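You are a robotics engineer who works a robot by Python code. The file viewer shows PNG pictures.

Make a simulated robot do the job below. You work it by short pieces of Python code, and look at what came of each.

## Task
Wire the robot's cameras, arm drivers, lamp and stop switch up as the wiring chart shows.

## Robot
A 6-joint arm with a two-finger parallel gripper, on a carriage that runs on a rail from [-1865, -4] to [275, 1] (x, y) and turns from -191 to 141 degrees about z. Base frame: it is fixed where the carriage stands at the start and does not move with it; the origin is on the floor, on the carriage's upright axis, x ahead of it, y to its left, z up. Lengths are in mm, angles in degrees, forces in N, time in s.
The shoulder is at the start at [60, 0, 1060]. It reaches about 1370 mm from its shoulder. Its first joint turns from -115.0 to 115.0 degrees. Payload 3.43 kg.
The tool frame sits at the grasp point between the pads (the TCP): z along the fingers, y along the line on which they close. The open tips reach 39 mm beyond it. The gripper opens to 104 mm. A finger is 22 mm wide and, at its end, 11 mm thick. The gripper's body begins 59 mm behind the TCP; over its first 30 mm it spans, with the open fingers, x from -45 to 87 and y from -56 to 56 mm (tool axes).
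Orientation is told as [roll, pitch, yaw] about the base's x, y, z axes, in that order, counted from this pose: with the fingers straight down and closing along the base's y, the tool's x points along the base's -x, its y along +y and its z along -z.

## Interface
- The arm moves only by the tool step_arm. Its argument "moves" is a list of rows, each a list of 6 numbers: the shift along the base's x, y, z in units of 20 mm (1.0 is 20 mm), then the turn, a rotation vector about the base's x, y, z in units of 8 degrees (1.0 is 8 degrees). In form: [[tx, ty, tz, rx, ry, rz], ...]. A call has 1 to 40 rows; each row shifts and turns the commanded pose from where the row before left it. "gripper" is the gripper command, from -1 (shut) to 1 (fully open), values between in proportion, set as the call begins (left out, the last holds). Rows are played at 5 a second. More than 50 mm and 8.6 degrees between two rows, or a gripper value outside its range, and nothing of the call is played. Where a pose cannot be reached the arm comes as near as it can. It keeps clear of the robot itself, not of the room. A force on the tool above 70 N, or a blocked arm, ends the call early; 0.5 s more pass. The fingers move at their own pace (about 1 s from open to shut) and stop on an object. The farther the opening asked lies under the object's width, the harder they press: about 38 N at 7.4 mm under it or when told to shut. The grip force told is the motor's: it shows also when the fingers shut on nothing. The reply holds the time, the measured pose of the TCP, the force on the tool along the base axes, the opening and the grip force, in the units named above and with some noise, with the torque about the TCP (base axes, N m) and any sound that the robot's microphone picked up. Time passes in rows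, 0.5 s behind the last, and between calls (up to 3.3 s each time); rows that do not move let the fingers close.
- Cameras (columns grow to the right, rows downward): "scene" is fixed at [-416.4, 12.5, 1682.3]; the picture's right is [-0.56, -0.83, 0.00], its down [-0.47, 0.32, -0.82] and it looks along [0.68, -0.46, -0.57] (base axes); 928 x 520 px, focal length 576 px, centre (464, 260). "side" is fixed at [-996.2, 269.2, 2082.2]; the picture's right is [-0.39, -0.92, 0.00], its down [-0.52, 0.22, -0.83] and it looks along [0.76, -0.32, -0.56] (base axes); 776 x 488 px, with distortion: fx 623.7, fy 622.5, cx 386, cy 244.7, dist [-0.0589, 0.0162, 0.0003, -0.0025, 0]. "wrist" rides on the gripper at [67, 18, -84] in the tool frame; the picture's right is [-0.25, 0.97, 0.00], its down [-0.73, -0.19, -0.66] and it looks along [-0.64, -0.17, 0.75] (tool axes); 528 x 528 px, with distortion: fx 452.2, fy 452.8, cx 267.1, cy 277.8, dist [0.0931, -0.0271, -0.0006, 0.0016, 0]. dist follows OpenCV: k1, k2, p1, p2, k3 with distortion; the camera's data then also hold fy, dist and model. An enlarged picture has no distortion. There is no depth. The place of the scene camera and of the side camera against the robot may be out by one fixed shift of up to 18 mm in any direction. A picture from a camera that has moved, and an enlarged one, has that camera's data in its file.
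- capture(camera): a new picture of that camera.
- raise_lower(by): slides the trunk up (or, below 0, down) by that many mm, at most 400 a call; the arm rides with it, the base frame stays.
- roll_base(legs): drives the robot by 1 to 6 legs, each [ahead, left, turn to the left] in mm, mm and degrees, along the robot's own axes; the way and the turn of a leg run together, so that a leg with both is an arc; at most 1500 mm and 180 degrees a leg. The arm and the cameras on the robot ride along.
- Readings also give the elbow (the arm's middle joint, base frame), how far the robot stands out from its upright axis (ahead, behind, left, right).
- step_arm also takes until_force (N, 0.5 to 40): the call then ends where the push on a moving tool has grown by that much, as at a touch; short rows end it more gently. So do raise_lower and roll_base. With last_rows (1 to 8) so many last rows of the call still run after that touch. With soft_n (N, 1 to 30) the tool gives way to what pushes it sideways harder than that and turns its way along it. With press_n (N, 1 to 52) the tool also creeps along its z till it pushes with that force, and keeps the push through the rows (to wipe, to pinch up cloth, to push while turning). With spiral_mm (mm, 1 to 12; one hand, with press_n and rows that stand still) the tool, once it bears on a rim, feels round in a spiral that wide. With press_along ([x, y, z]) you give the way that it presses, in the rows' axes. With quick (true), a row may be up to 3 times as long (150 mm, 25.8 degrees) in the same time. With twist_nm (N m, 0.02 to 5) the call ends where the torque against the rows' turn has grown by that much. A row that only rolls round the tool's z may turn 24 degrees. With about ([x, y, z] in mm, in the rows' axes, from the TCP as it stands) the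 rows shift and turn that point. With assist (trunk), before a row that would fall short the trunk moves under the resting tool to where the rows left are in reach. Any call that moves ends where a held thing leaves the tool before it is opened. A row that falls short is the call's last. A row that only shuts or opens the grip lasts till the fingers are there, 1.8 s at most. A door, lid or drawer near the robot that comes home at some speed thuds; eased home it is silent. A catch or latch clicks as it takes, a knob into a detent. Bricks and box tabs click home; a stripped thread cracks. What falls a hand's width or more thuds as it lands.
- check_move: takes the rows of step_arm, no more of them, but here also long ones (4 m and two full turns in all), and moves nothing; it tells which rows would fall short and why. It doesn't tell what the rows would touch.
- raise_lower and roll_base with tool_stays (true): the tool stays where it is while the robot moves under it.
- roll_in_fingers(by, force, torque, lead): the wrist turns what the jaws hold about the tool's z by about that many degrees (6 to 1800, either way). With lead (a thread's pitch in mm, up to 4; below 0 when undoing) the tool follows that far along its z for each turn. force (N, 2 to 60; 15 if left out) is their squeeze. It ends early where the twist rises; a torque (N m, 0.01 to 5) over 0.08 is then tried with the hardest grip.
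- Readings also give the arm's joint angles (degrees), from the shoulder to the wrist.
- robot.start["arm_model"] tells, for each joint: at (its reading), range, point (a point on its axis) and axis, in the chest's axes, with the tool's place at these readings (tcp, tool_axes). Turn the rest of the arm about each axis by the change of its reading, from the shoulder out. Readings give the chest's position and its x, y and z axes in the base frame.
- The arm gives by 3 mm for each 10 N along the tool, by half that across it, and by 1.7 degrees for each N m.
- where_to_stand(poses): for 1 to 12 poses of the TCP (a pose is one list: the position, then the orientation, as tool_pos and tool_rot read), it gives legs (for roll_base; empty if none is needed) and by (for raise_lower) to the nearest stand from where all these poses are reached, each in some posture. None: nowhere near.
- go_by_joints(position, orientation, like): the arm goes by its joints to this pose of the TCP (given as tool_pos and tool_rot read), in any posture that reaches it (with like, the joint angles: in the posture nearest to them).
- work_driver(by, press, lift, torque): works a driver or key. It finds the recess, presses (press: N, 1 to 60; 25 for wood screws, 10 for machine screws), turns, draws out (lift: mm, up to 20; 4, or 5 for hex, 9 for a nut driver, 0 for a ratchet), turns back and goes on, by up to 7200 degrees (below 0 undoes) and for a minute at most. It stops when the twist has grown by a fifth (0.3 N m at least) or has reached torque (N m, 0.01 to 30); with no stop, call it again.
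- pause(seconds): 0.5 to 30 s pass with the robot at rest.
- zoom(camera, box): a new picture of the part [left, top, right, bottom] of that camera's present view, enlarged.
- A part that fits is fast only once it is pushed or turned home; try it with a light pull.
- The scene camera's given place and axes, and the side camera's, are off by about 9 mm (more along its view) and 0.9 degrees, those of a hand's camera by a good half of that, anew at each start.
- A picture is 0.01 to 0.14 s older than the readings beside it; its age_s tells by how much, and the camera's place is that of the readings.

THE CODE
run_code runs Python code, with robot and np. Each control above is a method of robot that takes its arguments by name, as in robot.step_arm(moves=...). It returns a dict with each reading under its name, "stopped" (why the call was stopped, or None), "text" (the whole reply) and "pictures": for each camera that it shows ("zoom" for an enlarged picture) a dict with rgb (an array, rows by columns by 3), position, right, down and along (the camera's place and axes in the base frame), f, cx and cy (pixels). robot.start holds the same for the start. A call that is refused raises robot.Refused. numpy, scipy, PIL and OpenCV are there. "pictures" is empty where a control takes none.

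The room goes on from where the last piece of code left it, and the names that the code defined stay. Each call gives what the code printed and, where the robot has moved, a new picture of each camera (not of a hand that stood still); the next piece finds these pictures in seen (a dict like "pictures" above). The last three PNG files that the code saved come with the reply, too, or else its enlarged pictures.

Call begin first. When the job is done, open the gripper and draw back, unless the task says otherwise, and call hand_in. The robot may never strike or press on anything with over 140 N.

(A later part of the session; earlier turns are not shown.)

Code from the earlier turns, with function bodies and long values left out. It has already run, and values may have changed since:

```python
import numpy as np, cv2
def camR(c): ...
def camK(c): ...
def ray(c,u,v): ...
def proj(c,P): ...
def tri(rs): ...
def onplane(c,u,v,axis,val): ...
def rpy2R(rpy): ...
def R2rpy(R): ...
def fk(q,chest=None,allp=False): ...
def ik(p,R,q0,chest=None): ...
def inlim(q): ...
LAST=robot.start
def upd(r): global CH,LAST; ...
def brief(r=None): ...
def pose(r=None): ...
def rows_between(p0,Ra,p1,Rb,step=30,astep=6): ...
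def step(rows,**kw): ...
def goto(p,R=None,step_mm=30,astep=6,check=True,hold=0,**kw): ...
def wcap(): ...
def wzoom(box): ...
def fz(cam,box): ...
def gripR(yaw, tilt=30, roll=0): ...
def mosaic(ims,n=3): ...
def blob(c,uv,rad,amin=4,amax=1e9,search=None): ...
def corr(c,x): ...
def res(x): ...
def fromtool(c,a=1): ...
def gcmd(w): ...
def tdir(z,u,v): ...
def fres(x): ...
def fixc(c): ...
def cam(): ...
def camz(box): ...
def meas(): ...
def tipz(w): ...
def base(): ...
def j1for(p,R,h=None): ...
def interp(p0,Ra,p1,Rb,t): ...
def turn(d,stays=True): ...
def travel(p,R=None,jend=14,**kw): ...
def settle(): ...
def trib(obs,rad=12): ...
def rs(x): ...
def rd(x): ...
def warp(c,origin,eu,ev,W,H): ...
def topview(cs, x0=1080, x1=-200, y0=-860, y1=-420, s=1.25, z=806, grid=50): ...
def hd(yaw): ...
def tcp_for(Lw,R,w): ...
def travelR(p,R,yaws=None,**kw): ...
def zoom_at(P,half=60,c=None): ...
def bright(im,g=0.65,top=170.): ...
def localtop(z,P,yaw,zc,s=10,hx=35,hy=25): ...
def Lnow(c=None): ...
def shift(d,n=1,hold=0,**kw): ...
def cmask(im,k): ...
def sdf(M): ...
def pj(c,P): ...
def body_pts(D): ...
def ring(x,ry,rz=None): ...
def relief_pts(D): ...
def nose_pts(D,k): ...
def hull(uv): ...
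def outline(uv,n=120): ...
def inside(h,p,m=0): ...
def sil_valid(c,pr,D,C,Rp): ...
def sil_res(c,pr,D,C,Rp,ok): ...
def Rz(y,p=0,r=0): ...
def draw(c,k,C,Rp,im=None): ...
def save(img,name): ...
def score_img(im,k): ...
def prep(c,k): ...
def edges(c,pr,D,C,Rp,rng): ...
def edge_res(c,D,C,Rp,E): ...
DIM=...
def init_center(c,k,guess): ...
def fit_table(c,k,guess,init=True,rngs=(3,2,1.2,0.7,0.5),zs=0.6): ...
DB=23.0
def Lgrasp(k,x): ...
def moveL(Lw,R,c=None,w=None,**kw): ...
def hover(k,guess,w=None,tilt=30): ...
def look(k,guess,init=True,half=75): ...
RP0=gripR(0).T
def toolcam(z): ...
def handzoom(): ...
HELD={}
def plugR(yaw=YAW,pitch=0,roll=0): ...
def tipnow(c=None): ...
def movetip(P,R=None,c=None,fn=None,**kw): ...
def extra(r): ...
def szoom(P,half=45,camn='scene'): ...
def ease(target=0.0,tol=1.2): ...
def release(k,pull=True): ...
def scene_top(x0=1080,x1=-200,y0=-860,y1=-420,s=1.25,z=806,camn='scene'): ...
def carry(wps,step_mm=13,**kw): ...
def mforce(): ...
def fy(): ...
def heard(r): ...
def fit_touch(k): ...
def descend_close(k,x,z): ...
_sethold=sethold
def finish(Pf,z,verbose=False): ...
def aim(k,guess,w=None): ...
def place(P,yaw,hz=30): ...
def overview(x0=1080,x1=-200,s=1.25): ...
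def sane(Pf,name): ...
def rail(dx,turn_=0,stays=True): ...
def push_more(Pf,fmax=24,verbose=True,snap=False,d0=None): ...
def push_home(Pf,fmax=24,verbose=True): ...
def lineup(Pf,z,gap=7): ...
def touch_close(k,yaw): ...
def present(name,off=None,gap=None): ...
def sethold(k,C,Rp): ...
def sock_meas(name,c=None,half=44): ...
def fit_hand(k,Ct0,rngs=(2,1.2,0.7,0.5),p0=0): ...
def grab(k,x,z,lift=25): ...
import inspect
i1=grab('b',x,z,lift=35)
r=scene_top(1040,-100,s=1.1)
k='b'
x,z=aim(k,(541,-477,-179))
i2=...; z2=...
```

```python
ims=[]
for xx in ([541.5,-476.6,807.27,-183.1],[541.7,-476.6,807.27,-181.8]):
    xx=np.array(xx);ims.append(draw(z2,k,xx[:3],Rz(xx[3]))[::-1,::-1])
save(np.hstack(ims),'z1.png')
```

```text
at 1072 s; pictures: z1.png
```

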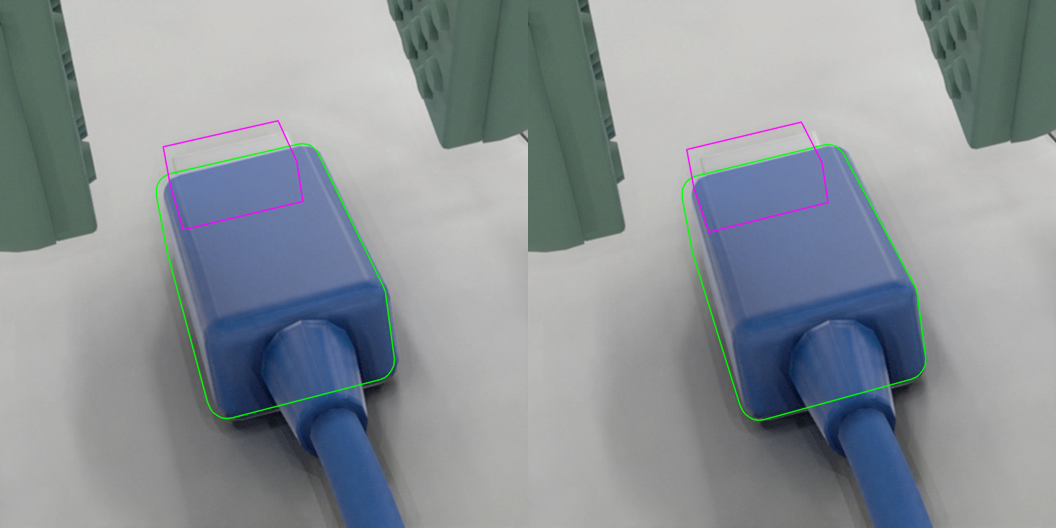

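```python
x=np.array([541.7,-476.4,807.27,-183.4])
i1=grab('b',x,z2,lift=35);save(i1,'z1.png');brief()
```

```text
touch True [ 550.9  -477.09  803.04]
at touch: along,side,yaw [ 2.68 -0.49 -2.58] 52
  again [ 0.35 -0.25 -2.92] 55
closed 15.9 38.0 [0.1, -0.2, 1.0]
hand fit d(along,up,pitch,y) [0. 0. 0. 0.] n 0 0
Traceback (most recent call last):
  File "code98", line 2, in <module>
    i1=grab('b',x,z2,lift=35);save(i1,'z1.png');brief()
  File "code76", line 18, in grab
    C,Rp,im=fit_hand(k,Cn,rngs=(2.5,1.5,1,0.7,0.5));sethold(k,C,Rp);return im
            ~~~~~~~~^^^^^^^^^^^^^^^^^^^^^^^^^^^^^^^
  File "code76", line 11, in fit_hand
    if n<12 or abs(x[2]+BIAS[k][0])>4: save(im,'z1.png');raise RuntimeError('hold doubtful')
                                                         ^^^^^^^^^^^^^^^^^^^^^^^^^^^^^^^^^^^
RuntimeError: hold doubtful
at 1082 s; pictures: scene, wrist, side, z1.png
```

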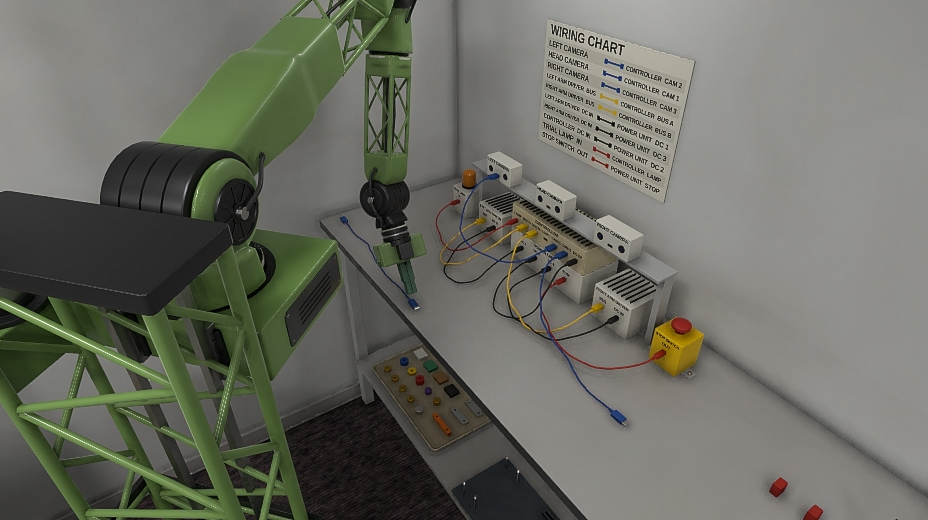

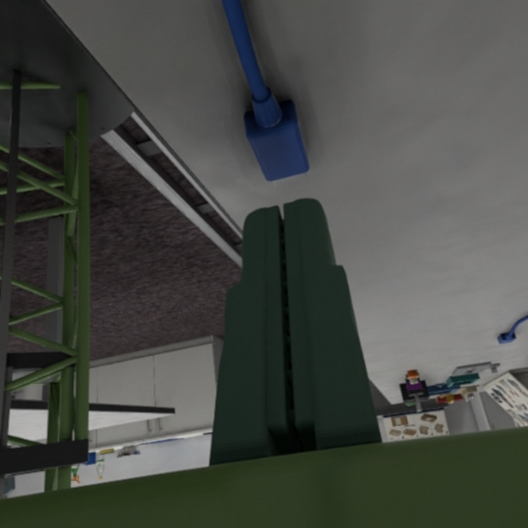

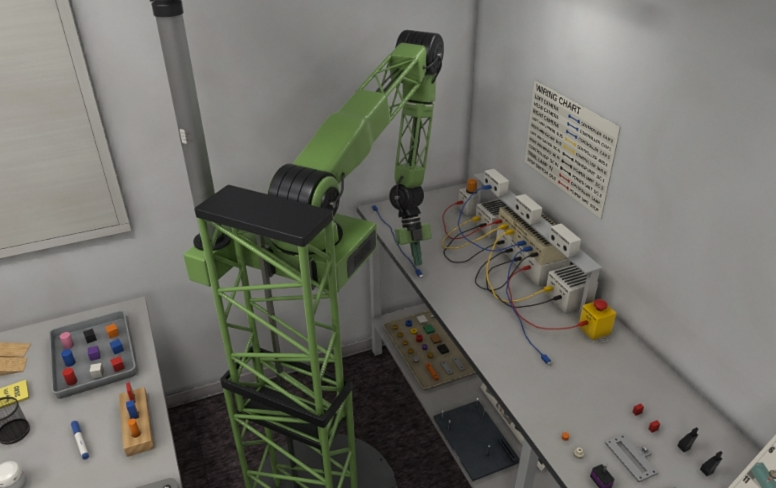

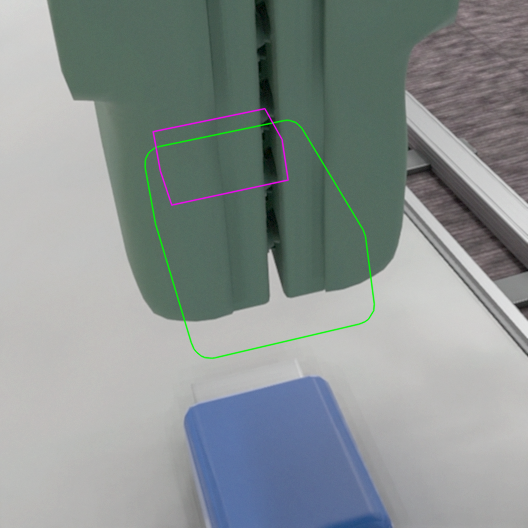

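```python
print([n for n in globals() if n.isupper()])
print(LAST['text'][:900])
try:
    for r in LOG[-10:]: print(r)
except Exception as e: print(e)
save(HELD['im'],'z1.png')
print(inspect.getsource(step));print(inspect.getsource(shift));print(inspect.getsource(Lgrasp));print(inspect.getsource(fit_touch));print(DIM,DB)
```

```text
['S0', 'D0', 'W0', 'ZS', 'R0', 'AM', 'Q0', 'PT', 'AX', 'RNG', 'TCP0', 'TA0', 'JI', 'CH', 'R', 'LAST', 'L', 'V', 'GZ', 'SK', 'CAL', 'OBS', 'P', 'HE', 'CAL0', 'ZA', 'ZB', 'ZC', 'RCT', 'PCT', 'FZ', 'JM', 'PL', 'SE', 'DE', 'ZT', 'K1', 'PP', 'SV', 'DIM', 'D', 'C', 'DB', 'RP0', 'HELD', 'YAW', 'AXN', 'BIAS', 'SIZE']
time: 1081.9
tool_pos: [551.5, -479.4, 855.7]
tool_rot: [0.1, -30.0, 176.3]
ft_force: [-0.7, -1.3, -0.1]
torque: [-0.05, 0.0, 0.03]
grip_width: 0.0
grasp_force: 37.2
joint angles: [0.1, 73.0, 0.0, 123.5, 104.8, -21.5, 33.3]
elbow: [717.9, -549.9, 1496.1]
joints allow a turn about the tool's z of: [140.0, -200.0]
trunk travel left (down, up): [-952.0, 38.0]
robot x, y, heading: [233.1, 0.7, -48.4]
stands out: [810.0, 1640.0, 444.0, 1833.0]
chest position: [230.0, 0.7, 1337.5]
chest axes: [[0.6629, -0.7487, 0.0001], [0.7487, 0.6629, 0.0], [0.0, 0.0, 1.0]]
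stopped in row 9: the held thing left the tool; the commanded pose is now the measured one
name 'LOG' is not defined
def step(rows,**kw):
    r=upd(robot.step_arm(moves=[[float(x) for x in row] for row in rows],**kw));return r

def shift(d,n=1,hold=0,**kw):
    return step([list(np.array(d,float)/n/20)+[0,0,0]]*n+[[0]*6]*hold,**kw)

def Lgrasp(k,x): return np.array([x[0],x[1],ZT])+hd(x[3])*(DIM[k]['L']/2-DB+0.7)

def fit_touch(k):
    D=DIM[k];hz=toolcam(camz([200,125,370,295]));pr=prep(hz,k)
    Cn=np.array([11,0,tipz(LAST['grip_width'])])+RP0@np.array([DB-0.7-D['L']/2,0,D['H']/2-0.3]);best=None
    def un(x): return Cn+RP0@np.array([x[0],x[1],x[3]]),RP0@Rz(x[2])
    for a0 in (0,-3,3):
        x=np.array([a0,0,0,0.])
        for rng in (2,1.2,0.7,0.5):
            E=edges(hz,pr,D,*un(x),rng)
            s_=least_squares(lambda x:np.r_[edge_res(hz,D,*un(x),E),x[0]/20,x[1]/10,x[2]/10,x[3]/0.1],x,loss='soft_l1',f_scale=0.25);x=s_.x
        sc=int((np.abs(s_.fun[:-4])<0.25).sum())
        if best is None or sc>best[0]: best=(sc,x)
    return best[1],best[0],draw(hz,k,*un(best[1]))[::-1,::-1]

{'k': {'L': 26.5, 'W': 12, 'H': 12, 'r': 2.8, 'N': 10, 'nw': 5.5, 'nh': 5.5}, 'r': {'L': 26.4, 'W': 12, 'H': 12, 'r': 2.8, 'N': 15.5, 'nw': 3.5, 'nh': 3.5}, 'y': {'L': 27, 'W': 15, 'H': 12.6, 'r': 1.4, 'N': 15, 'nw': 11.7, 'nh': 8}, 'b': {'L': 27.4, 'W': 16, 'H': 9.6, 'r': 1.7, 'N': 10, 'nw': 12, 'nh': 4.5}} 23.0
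at 1082 s; pictures: z1.png
```

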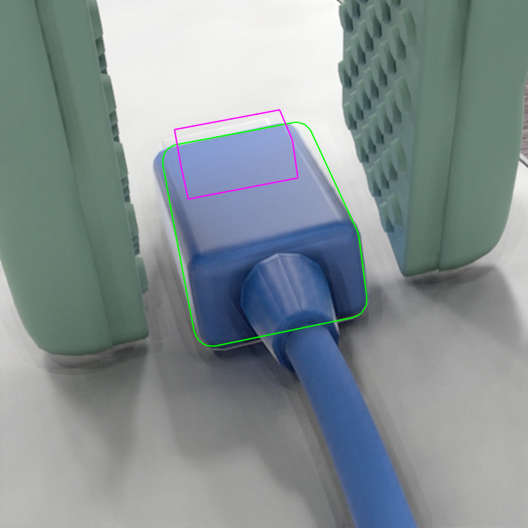

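```python
step([[0]*6]*3,gripper=gcmd(28))
x,z=aim(k,(541,-477,-183));print(x);brief()
save(bright(szoom([541,-477,806],35)['rgb'],0.8,200),'z2.png')
```

```text
fit [ 540.04 -477.2   807.28 -184.28] 82
fit [ 543.52 -479.02  807.29 -186.81] 57
[ 541.71 -478.84  807.29 -185.55]
t 1085.2 pos [552.2, -481.0, 844.1] rot [-0.3, -30.0, 175.9] F [0.0, -0.5, -0.1] T [-0.02, 0.01, 0.02] w 28.2 g 0.0 q [0.4, 73.9, 0.0, 122.6, 105.9, -21.2, 32.6] base [233.1, 0.6, -48.4] stop None
at 1085 s; pictures: scene, wrist, side, z1.png, z2.png
```

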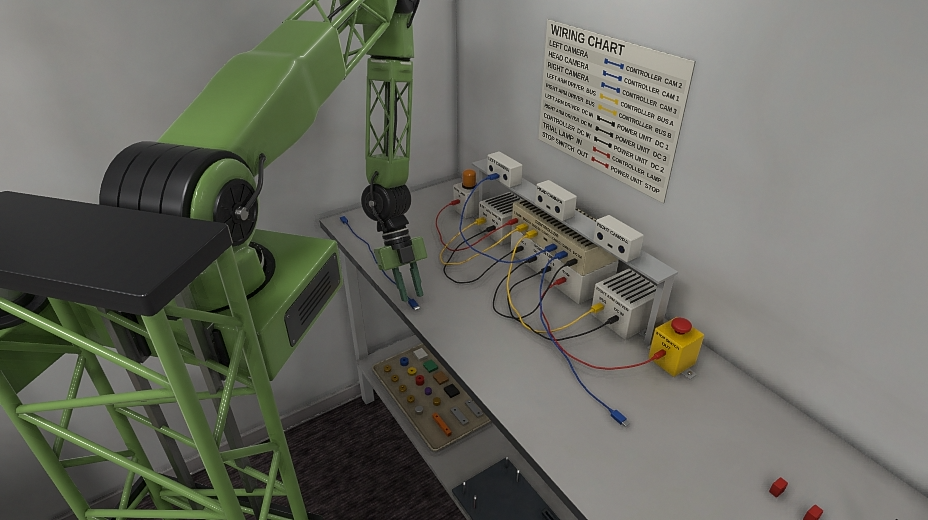

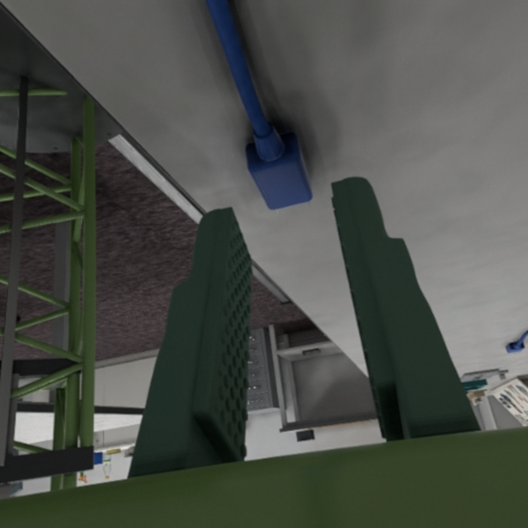

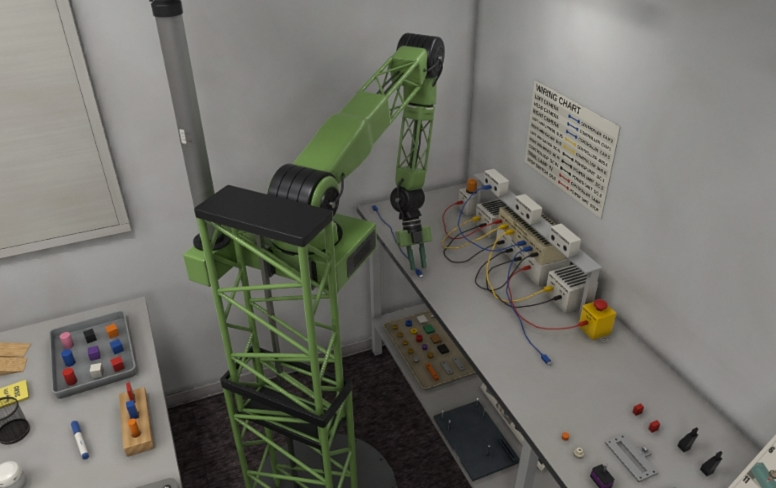

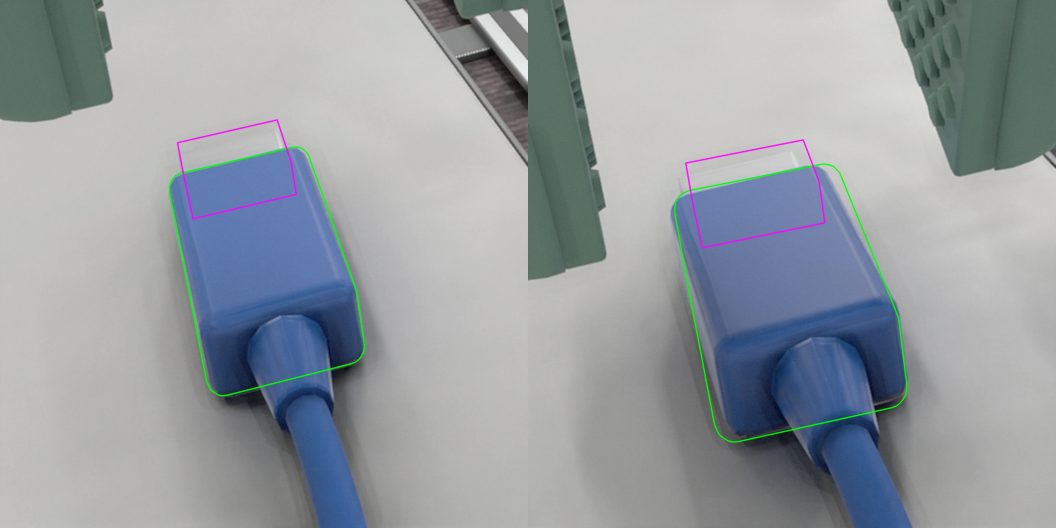

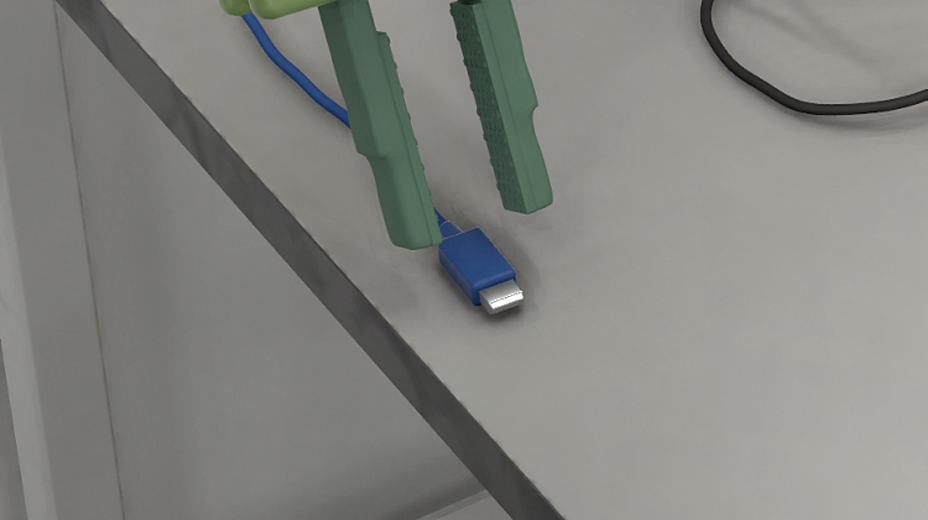

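```python
x2,sc,i2,z=look(k,np.array([542,-478,-184.]),False)
x=np.array([x2[0]-1.2,x2[1]-0.4,807.3,-184.2]);print(x)
W=16;R=gripR(x[3])
moveL(Lgrasp(k,x)+[0,0,5.5],R,c=z,w=W+6,step_mm=6,hold=2,gripper=gcmd(W+6.5),until_force=4);print(LAST['stopped'],Lnow(),mforce())
r=shift([0,0,-11],11,until_force=2);Lt=Lnow();print('touch',r['stopped'] is not None,Lt,mforce(),Lnow())
e,sc,im=fit_touch(k);print(e,sc);save(im,'z1.png')
save(bright(szoom([541,-477,806],25)['rgb'],0.8,200),'z2.png');brief()
```

```text
fit [ 543.58 -479.06  807.29 -186.69] 58
[ 542.38 -479.46  807.3  -184.2 ]
None [ 551.39 -479.83  809.19] [ 0.28 -0.21 -0.29]
touch True [ 551.18 -480.85  803.79] [-0.2  0.5  0.7] [ 551.18 -480.85  803.79]
[ 3.55 -1.    0.39 -0.01] 93
t 1088.8 pos [555.5, -481.2, 827.9] rot [0.1, -30.2, 175.6] F [-0.2, 0.5, 0.7] T [0.01, -0.02, 0.01] w 21.9 g 0.0 q [0.1, 75.4, 0.0, 121.2, 105.4, -21.4, 33.5] base [233.0, 0.7, -48.4] stop stopped in row 11: the force on the tool changed by as much as was asked; the commanded pose now lies on the row's line, as far along as the tool got
at 1089 s; pictures: scene, wrist, side, z1.png, z2.png
```

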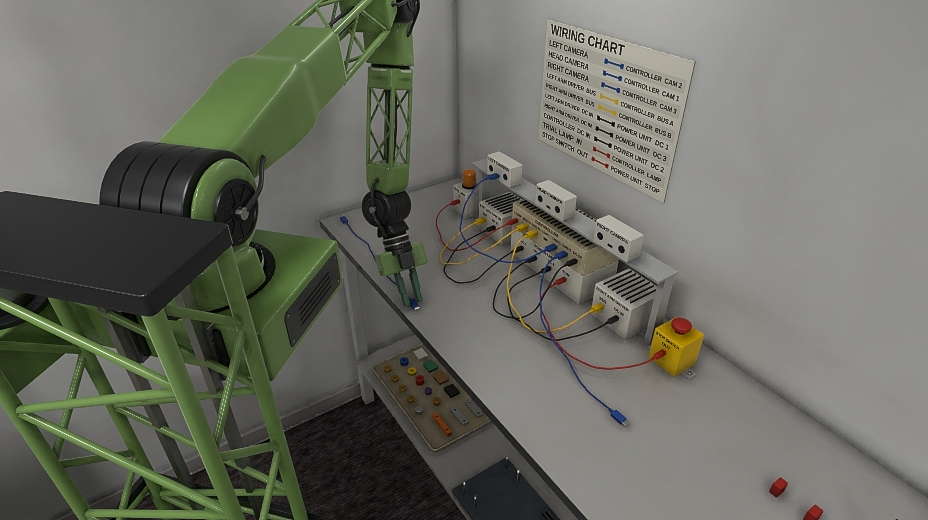

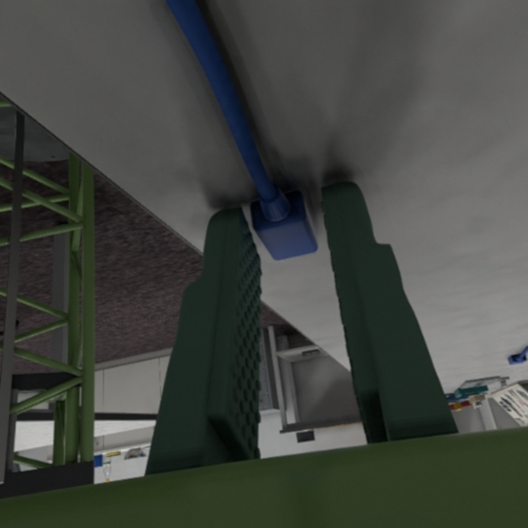

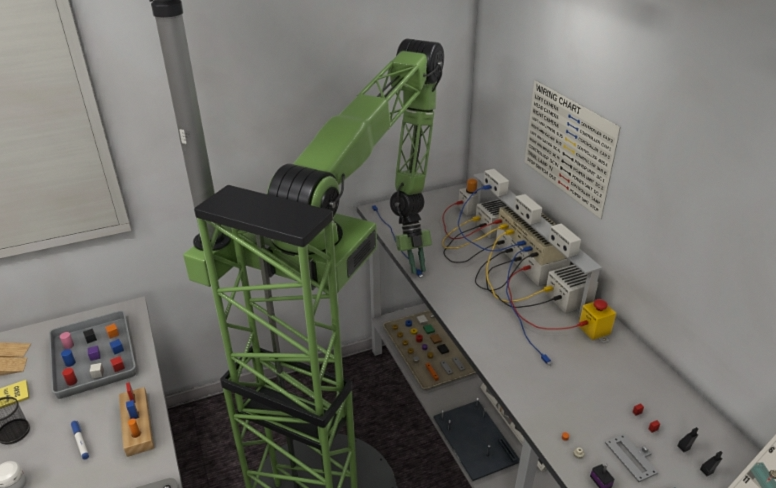

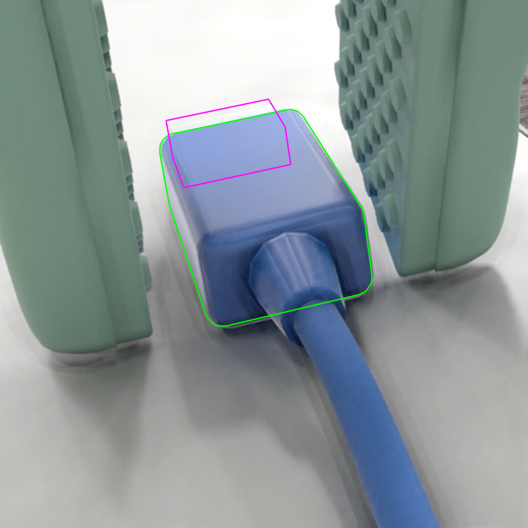

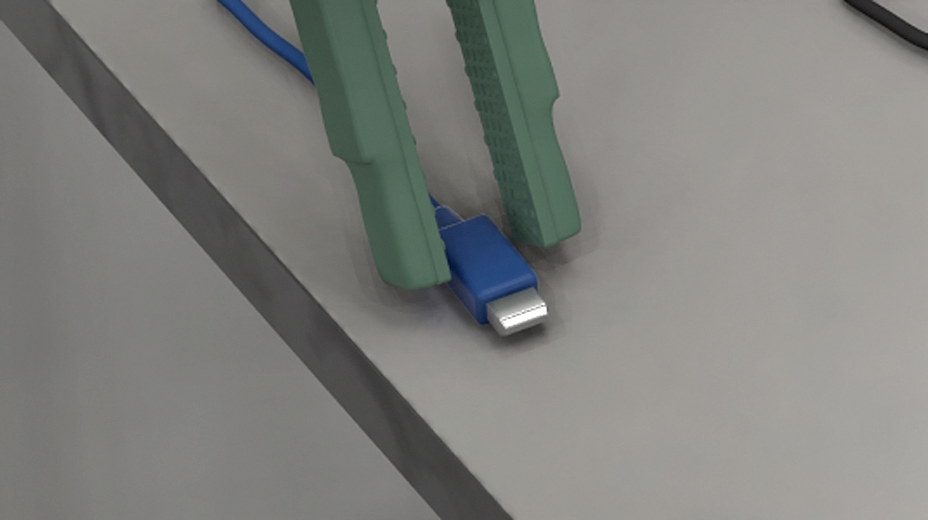

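```python
for i in range(4):
    shift([0,0,-0.7],1,2);F=mforce();print(Lnow(),F)
    if F[2]>2.5:break
e,sc,im=fit_touch(k);print(e,sc);save(im,'z1.png')
```

```text
[ 551.18 -480.83  803.79] [-0.16  0.03  3.05]
[ 3.52 -0.91  0.27 -0.01] 92
at 1089 s; pictures: scene, wrist, side, z1.png
```

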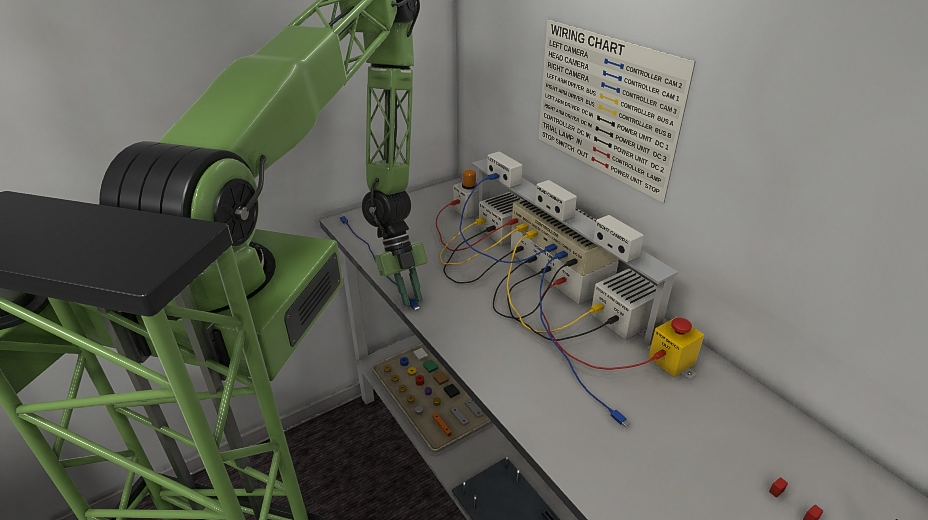

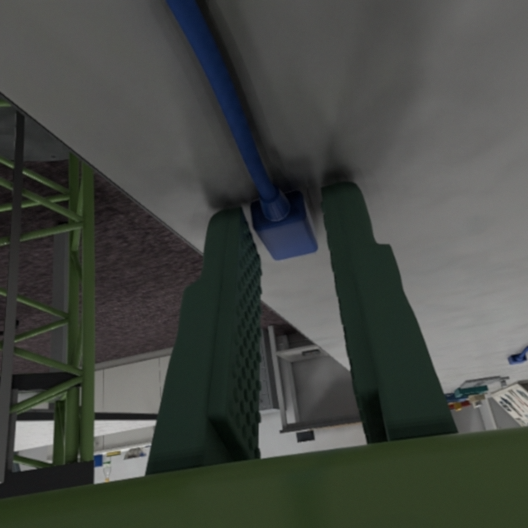

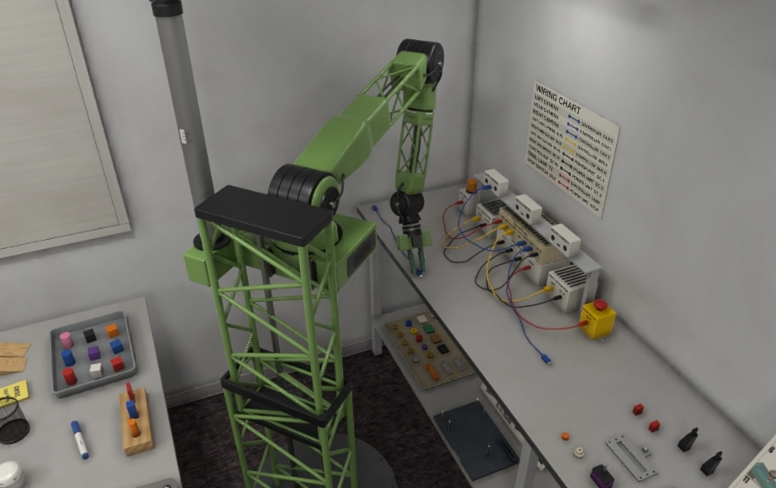

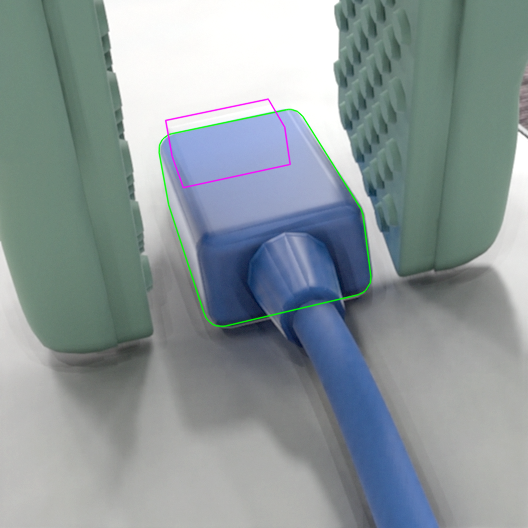

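```python
a=hd(x[3]);b=np.array([-a[1],a[0],0]);d=a*4.2+b*(-0.9)
step([[0,0,2.7/20,0,0,0],list(d/40)+[0,0,0],list(d/40)+[0,0,0],[0]*6,[0]*6]);shift([0,0,-6],6,until_force=2)
for i in range(4):
    F=mforce();print(Lnow(),F)
    if F[2]>2.8:break
    shift([0,0,-0.7],1,2)
e,sc,im=fit_touch(k);print(e,sc)
assert abs(e[0]+0.7)<1.6 and abs(e[1])<1.5
step([[0]*6]*3,gripper=-1);print('closed',LAST['grip_width'],LAST['grasp_force'],LAST['ft_force'],LAST['torque'])
step([[0]*6]*2);w=LAST['grip_width']
Cn=np.array([11,0,tipz(w)])+RP0@np.array([DB-DIM[k]['L']/2,0,DIM[k]['H']/2-0.2]);HELD['Cn']=Cn;_sethold(k,Cn,RP0)
ims=[im]
for dz in (0,3,5):
    shift([0,0,dz],3,2);print(dz,LAST['grip_width'],LAST['ft_force'],LAST['stopped'])
    C,Rp,im=fit_hand(k,Cn,rngs=(2.5,1.5,1,0.7,0.5));ims.append(im)
save(np.vstack([np.hstack(ims[:2]),np.hstack(ims[2:])]),'z1.png')
```

```text
[ 547.88 -478.14  802.1 ] [ 0.4 -0.3  0.6]
[ 547.9  -478.03  802.14] [-0.13 -0.33  3.75]
[-0.28 -0.39 -1.76 -0.  ] 56
closed 15.9 37.9 [-0.2, -0.4, 1.3] [0.03, 0.04, -0.03]
0 15.9 [0.4, 0.5, 2.0] None
hand fit d(along,up,pitch,y) [ 0.13 -0.76  0.03  0.1 ] n 57 54
3 15.9 [0.5, 0.2, -0.8] None
hand fit d(along,up,pitch,y) [ 0.11 -0.75  0.01  0.09] n 56 53
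5 15.9 [0.3, 0.7, 0.0] None
hand fit d(along,up,pitch,y) [ 0.15 -0.78  0.06  0.06] n 54 50
at 1098 s; pictures: scene, wrist, side, z1.png
```

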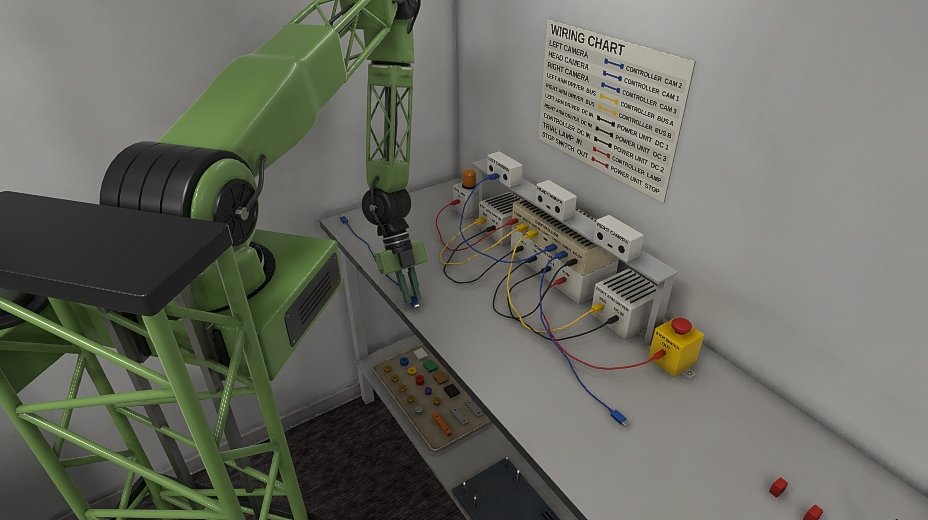

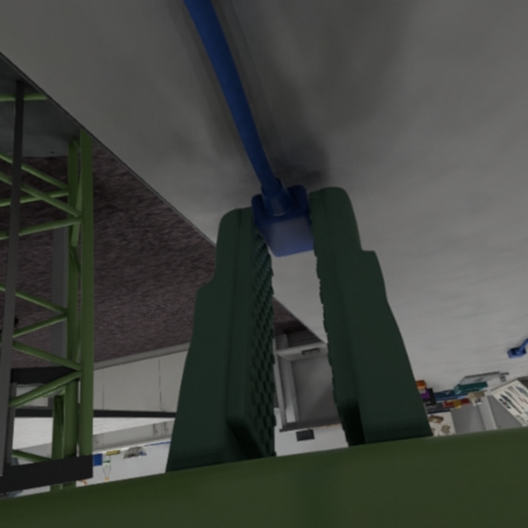

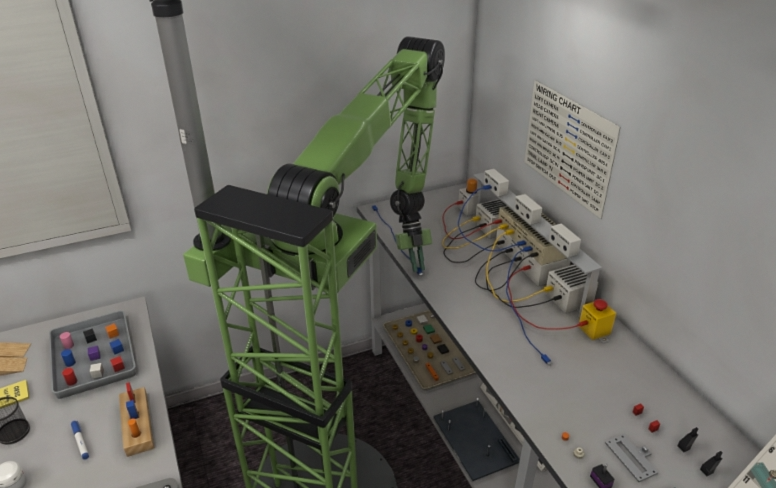

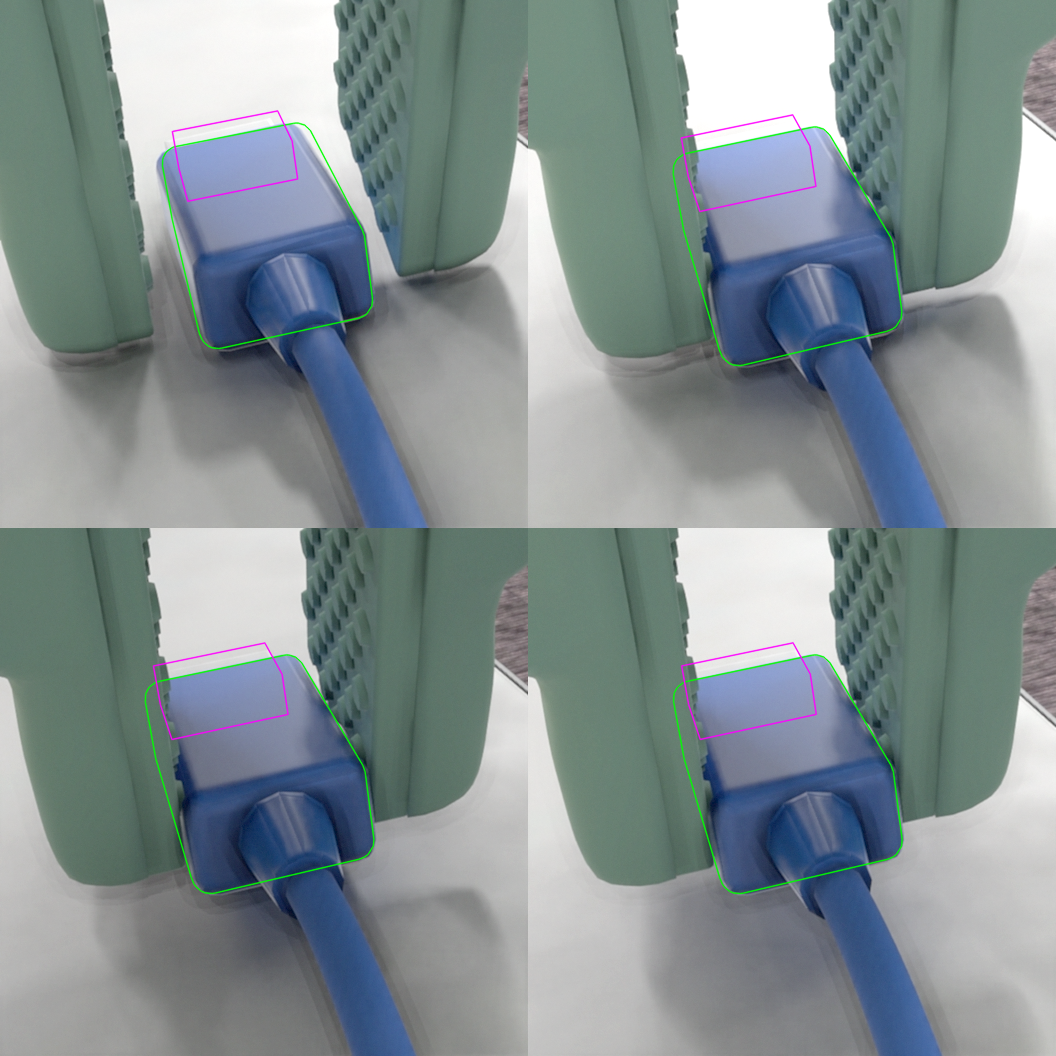

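```python
sethold(k,C,Rp)
shift([0,-35,6],7,2);print(LAST['grip_width'],LAST['ft_force'],LAST['stopped']);C,Rp,im=fit_hand(k,Cn,rngs=(2.5,1.5,1,0.7,0.5))
shift([0,-15,22],7,4);print(LAST['grip_width'],LAST['ft_force'],LAST['stopped']);C,Rp,im2=fit_hand(k,Cn,rngs=(2.5,1.5,1,0.7,0.5));sethold(k,C,Rp)
save(np.hstack([im,im2]),'z1.png');brief()
```

```text
15.9 [-0.6, 0.2, 0.6] None
hand fit d(along,up,pitch,y) [ 0.01 -0.69 -0.02  0.03] n 43 40
15.9 [-0.3, -0.1, -0.1] None
hand fit d(along,up,pitch,y) [ 0.06 -0.72 -0.06  0.04] n 45 42
t 1101.9 pos [550.7, -530.8, 860.7] rot [0.0, -30.2, 175.6] F [-0.3, -0.1, -0.1] T [0.01, 0.0, 0.0] w 15.9 g 38.3 q [3.3, 71.9, 0.0, 119.2, 114.0, -24.0, 20.7] base [233.0, 0.7, -48.4] stop None
at 1102 s; pictures: scene, wrist, side, z1.png
```

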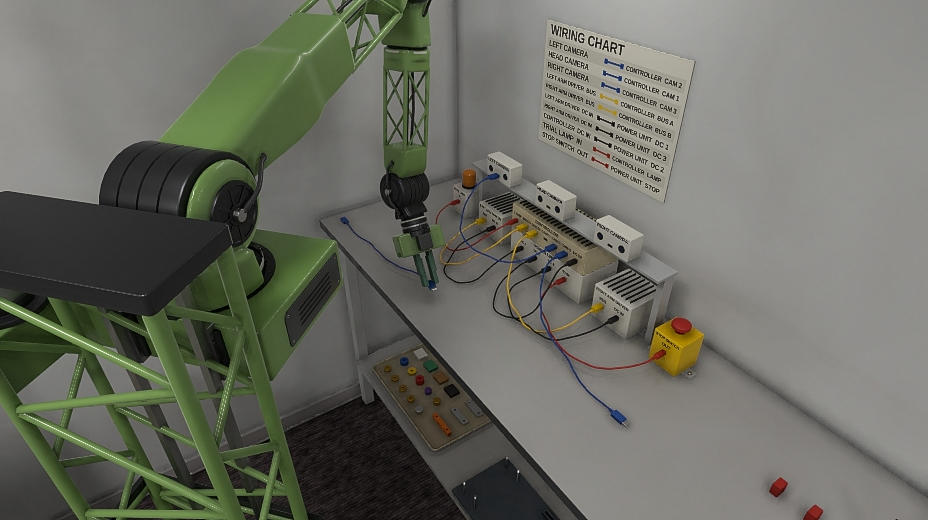

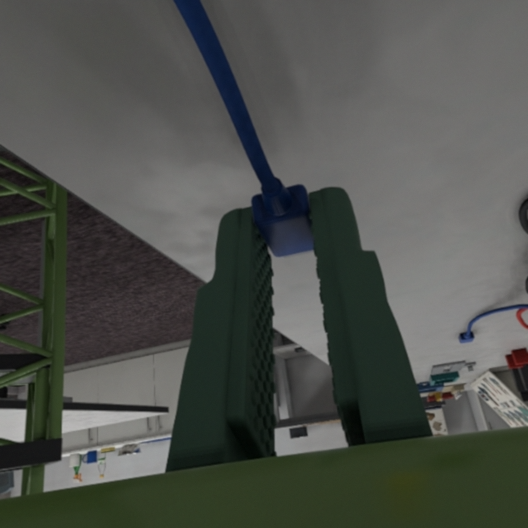

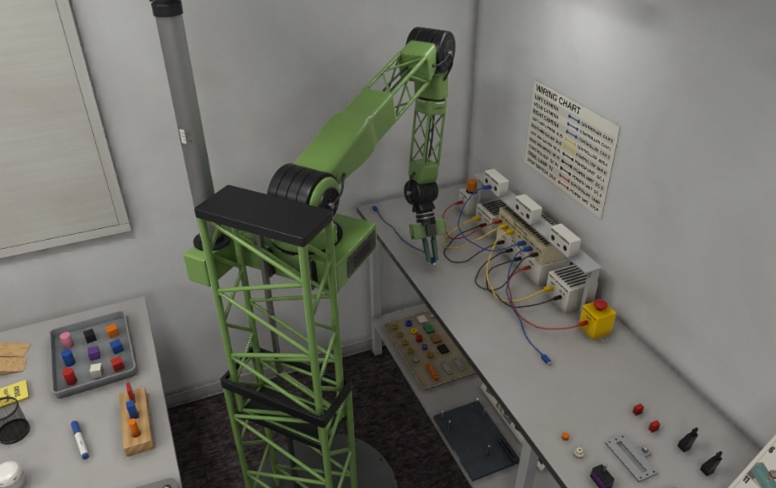

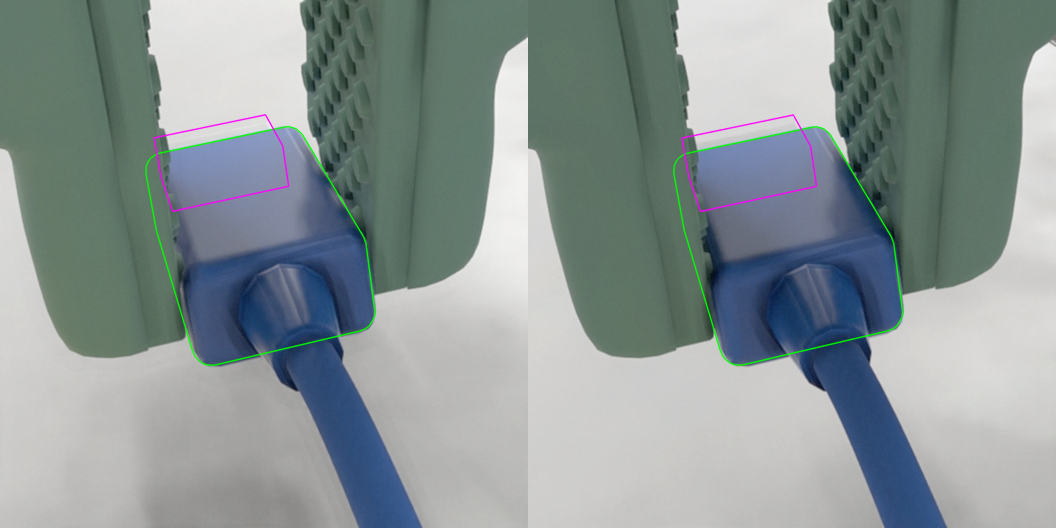

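```python
carry([([505,-560,900],-165),([485,-620,960],-130)],step_mm=9)
C,Rp,im=fit_hand(k,Cn);sethold(k,C,Rp)
carry([([468,-720,962],-100),([462,-765,935],-90)],step_mm=9)
Pf,z=present('CAM1',off=7.5);sane(Pf,'CAM1');print(Pf);brief()
```

```text
hand fit d(along,up,pitch,y) [ 0.03 -0.7  -0.06  0.04] n 45 44
hand fit d(along,up,pitch,y) [-0.05 -0.67 -0.03  0.04] n 43 40
tip change in hand [-0.09  0.    0.05]
CAM1 on plane [ 455.61 -807.6   918.25] size [13.27  5.71] size depth -0.0 fused [ 455.59 -807.76  918.19]
tip-socket [ 6.83 25.2  -0.08] [-0.2, 0.3, -0.2]
[ 455.59 -807.76  918.19]
t 1115.0 pos [463.0, -748.4, 937.3] rot [-0.4, -30.2, -90.3] F [-0.2, 0.3, -0.2] T [0.01, 0.02, 0.02] w 15.9 g 37.7 q [4.1, 65.2, 0.0, 123.4, 16.6, -38.2, 4.4] base [230.8, -3.1, -66.1] stop None
at 1115 s; pictures: scene, wrist, side, z1.png
```

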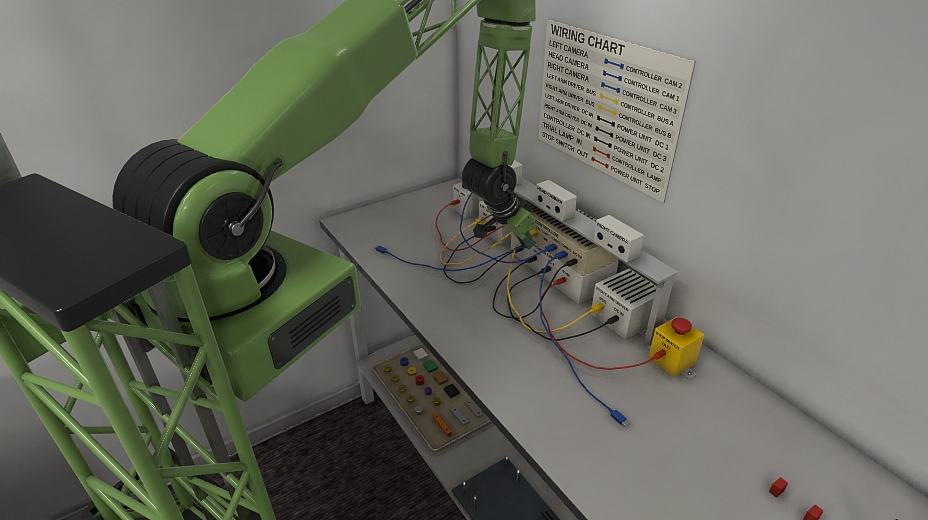

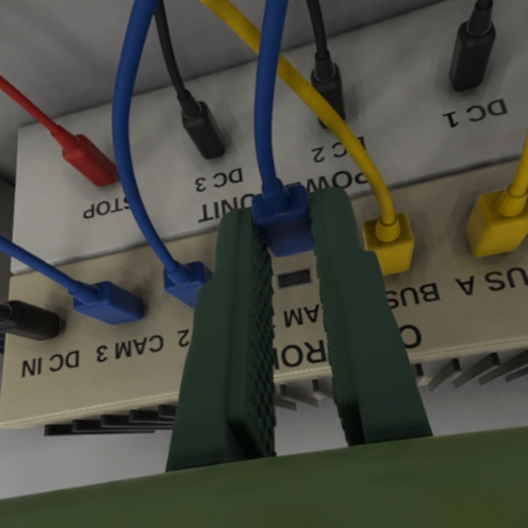

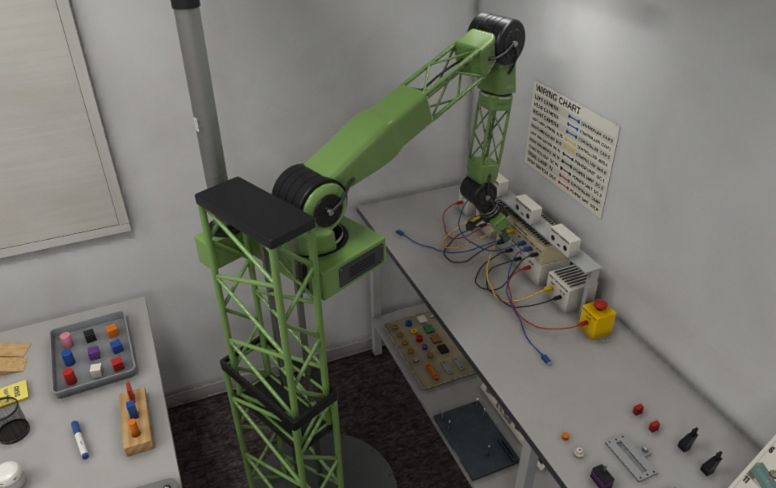

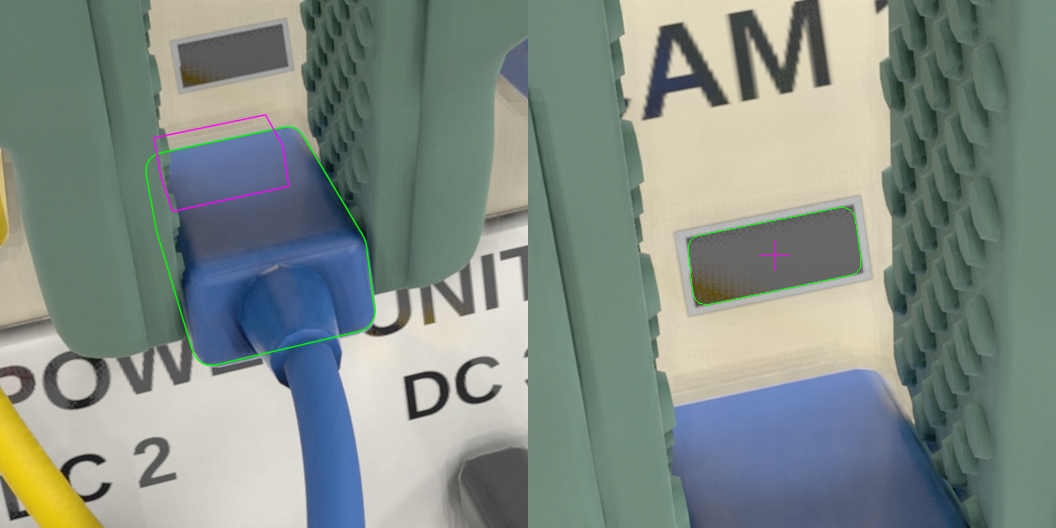

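```python
ok=finish(Pf,z);brief()
```

```text
lined up [-1.28  6.22  0.28] [0.2, -0.1, 0.0] None
first touch at depth 2.4 []
RESULT home depth 12.0 [ -0.53 -11.99  -0.3 ] [-0.27 20.91 -0.92]
pull test -3.7 N, moved 0.0 ['mean force: [0.81, -3.73, -0.15]']
open 21.6 [-0.6, -0.5, 0.7]
back [-0.1, 0.4, 0.8] []
t 1141.1 pos [456.6, -750.9, 982.4] rot [0.2, -29.9, -90.3] F [-0.1, 0.4, 0.8] T [-0.01, 0.02, -0.01] w 21.6 g 0.1 q [5.0, 61.0, 0.0, 125.2, 15.9, -36.0, 3.8] base [230.8, -3.1, -66.1] stop None
at 1141 s; pictures: scene, wrist, side, z2.png
```

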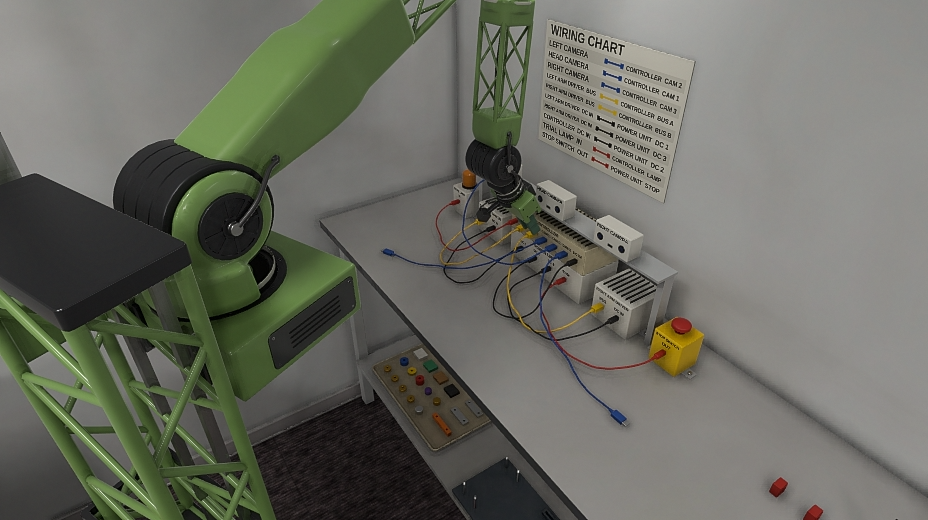

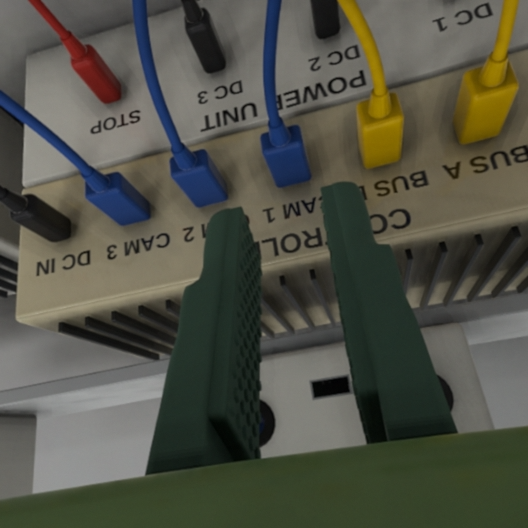

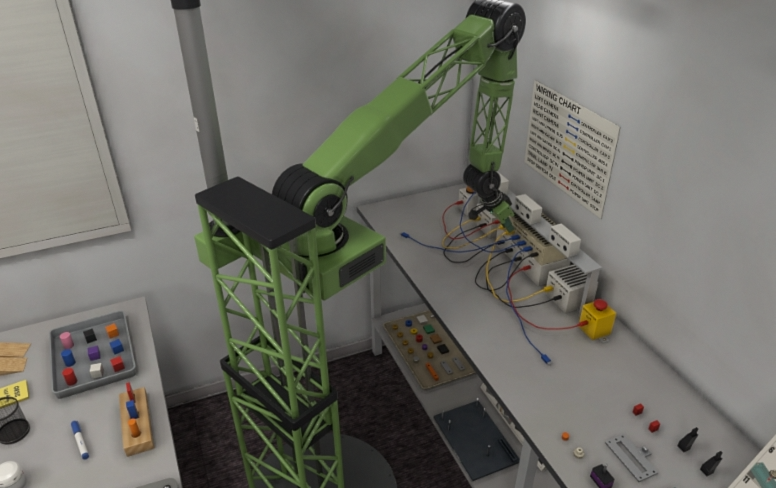

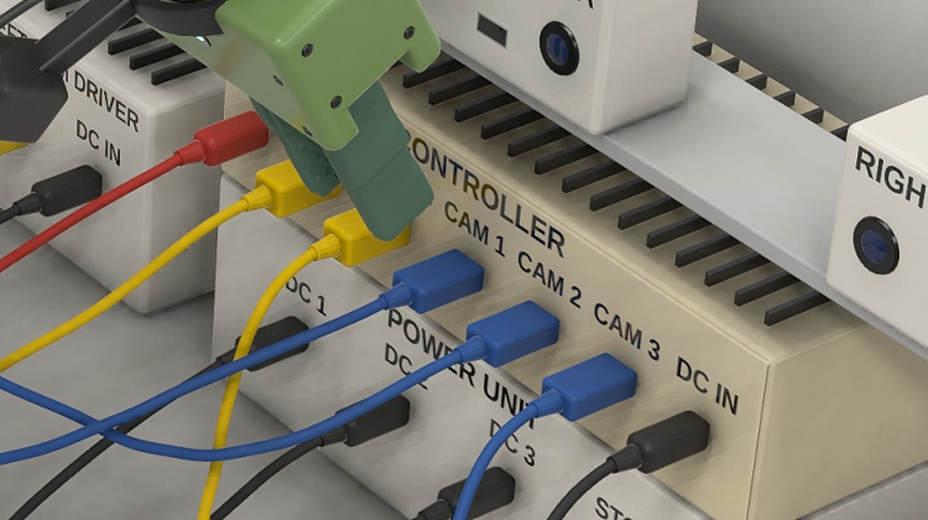

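```python
shift([0,40,70],6,1);brief()
r=scene_top(940,-60,s=1.25);save(r,'z1.png')
save(bright(szoom([770,-530,806],45)['rgb'],0.8,200),'z2.png')
```

```text
t 1142.7 pos [458.0, -712.4, 1051.9] rot [0.2, -30.1, -90.4] F [0.3, 0.3, -0.4] T [0.02, 0.0, 0.02] w 21.6 g 0.1 q [3.7, 54.5, 0.0, 131.8, 17.0, -35.9, 4.0] base [230.8, -3.1, -66.1] stop None
at 1143 s; pictures: scene, wrist, side, z1.png, z2.png
```

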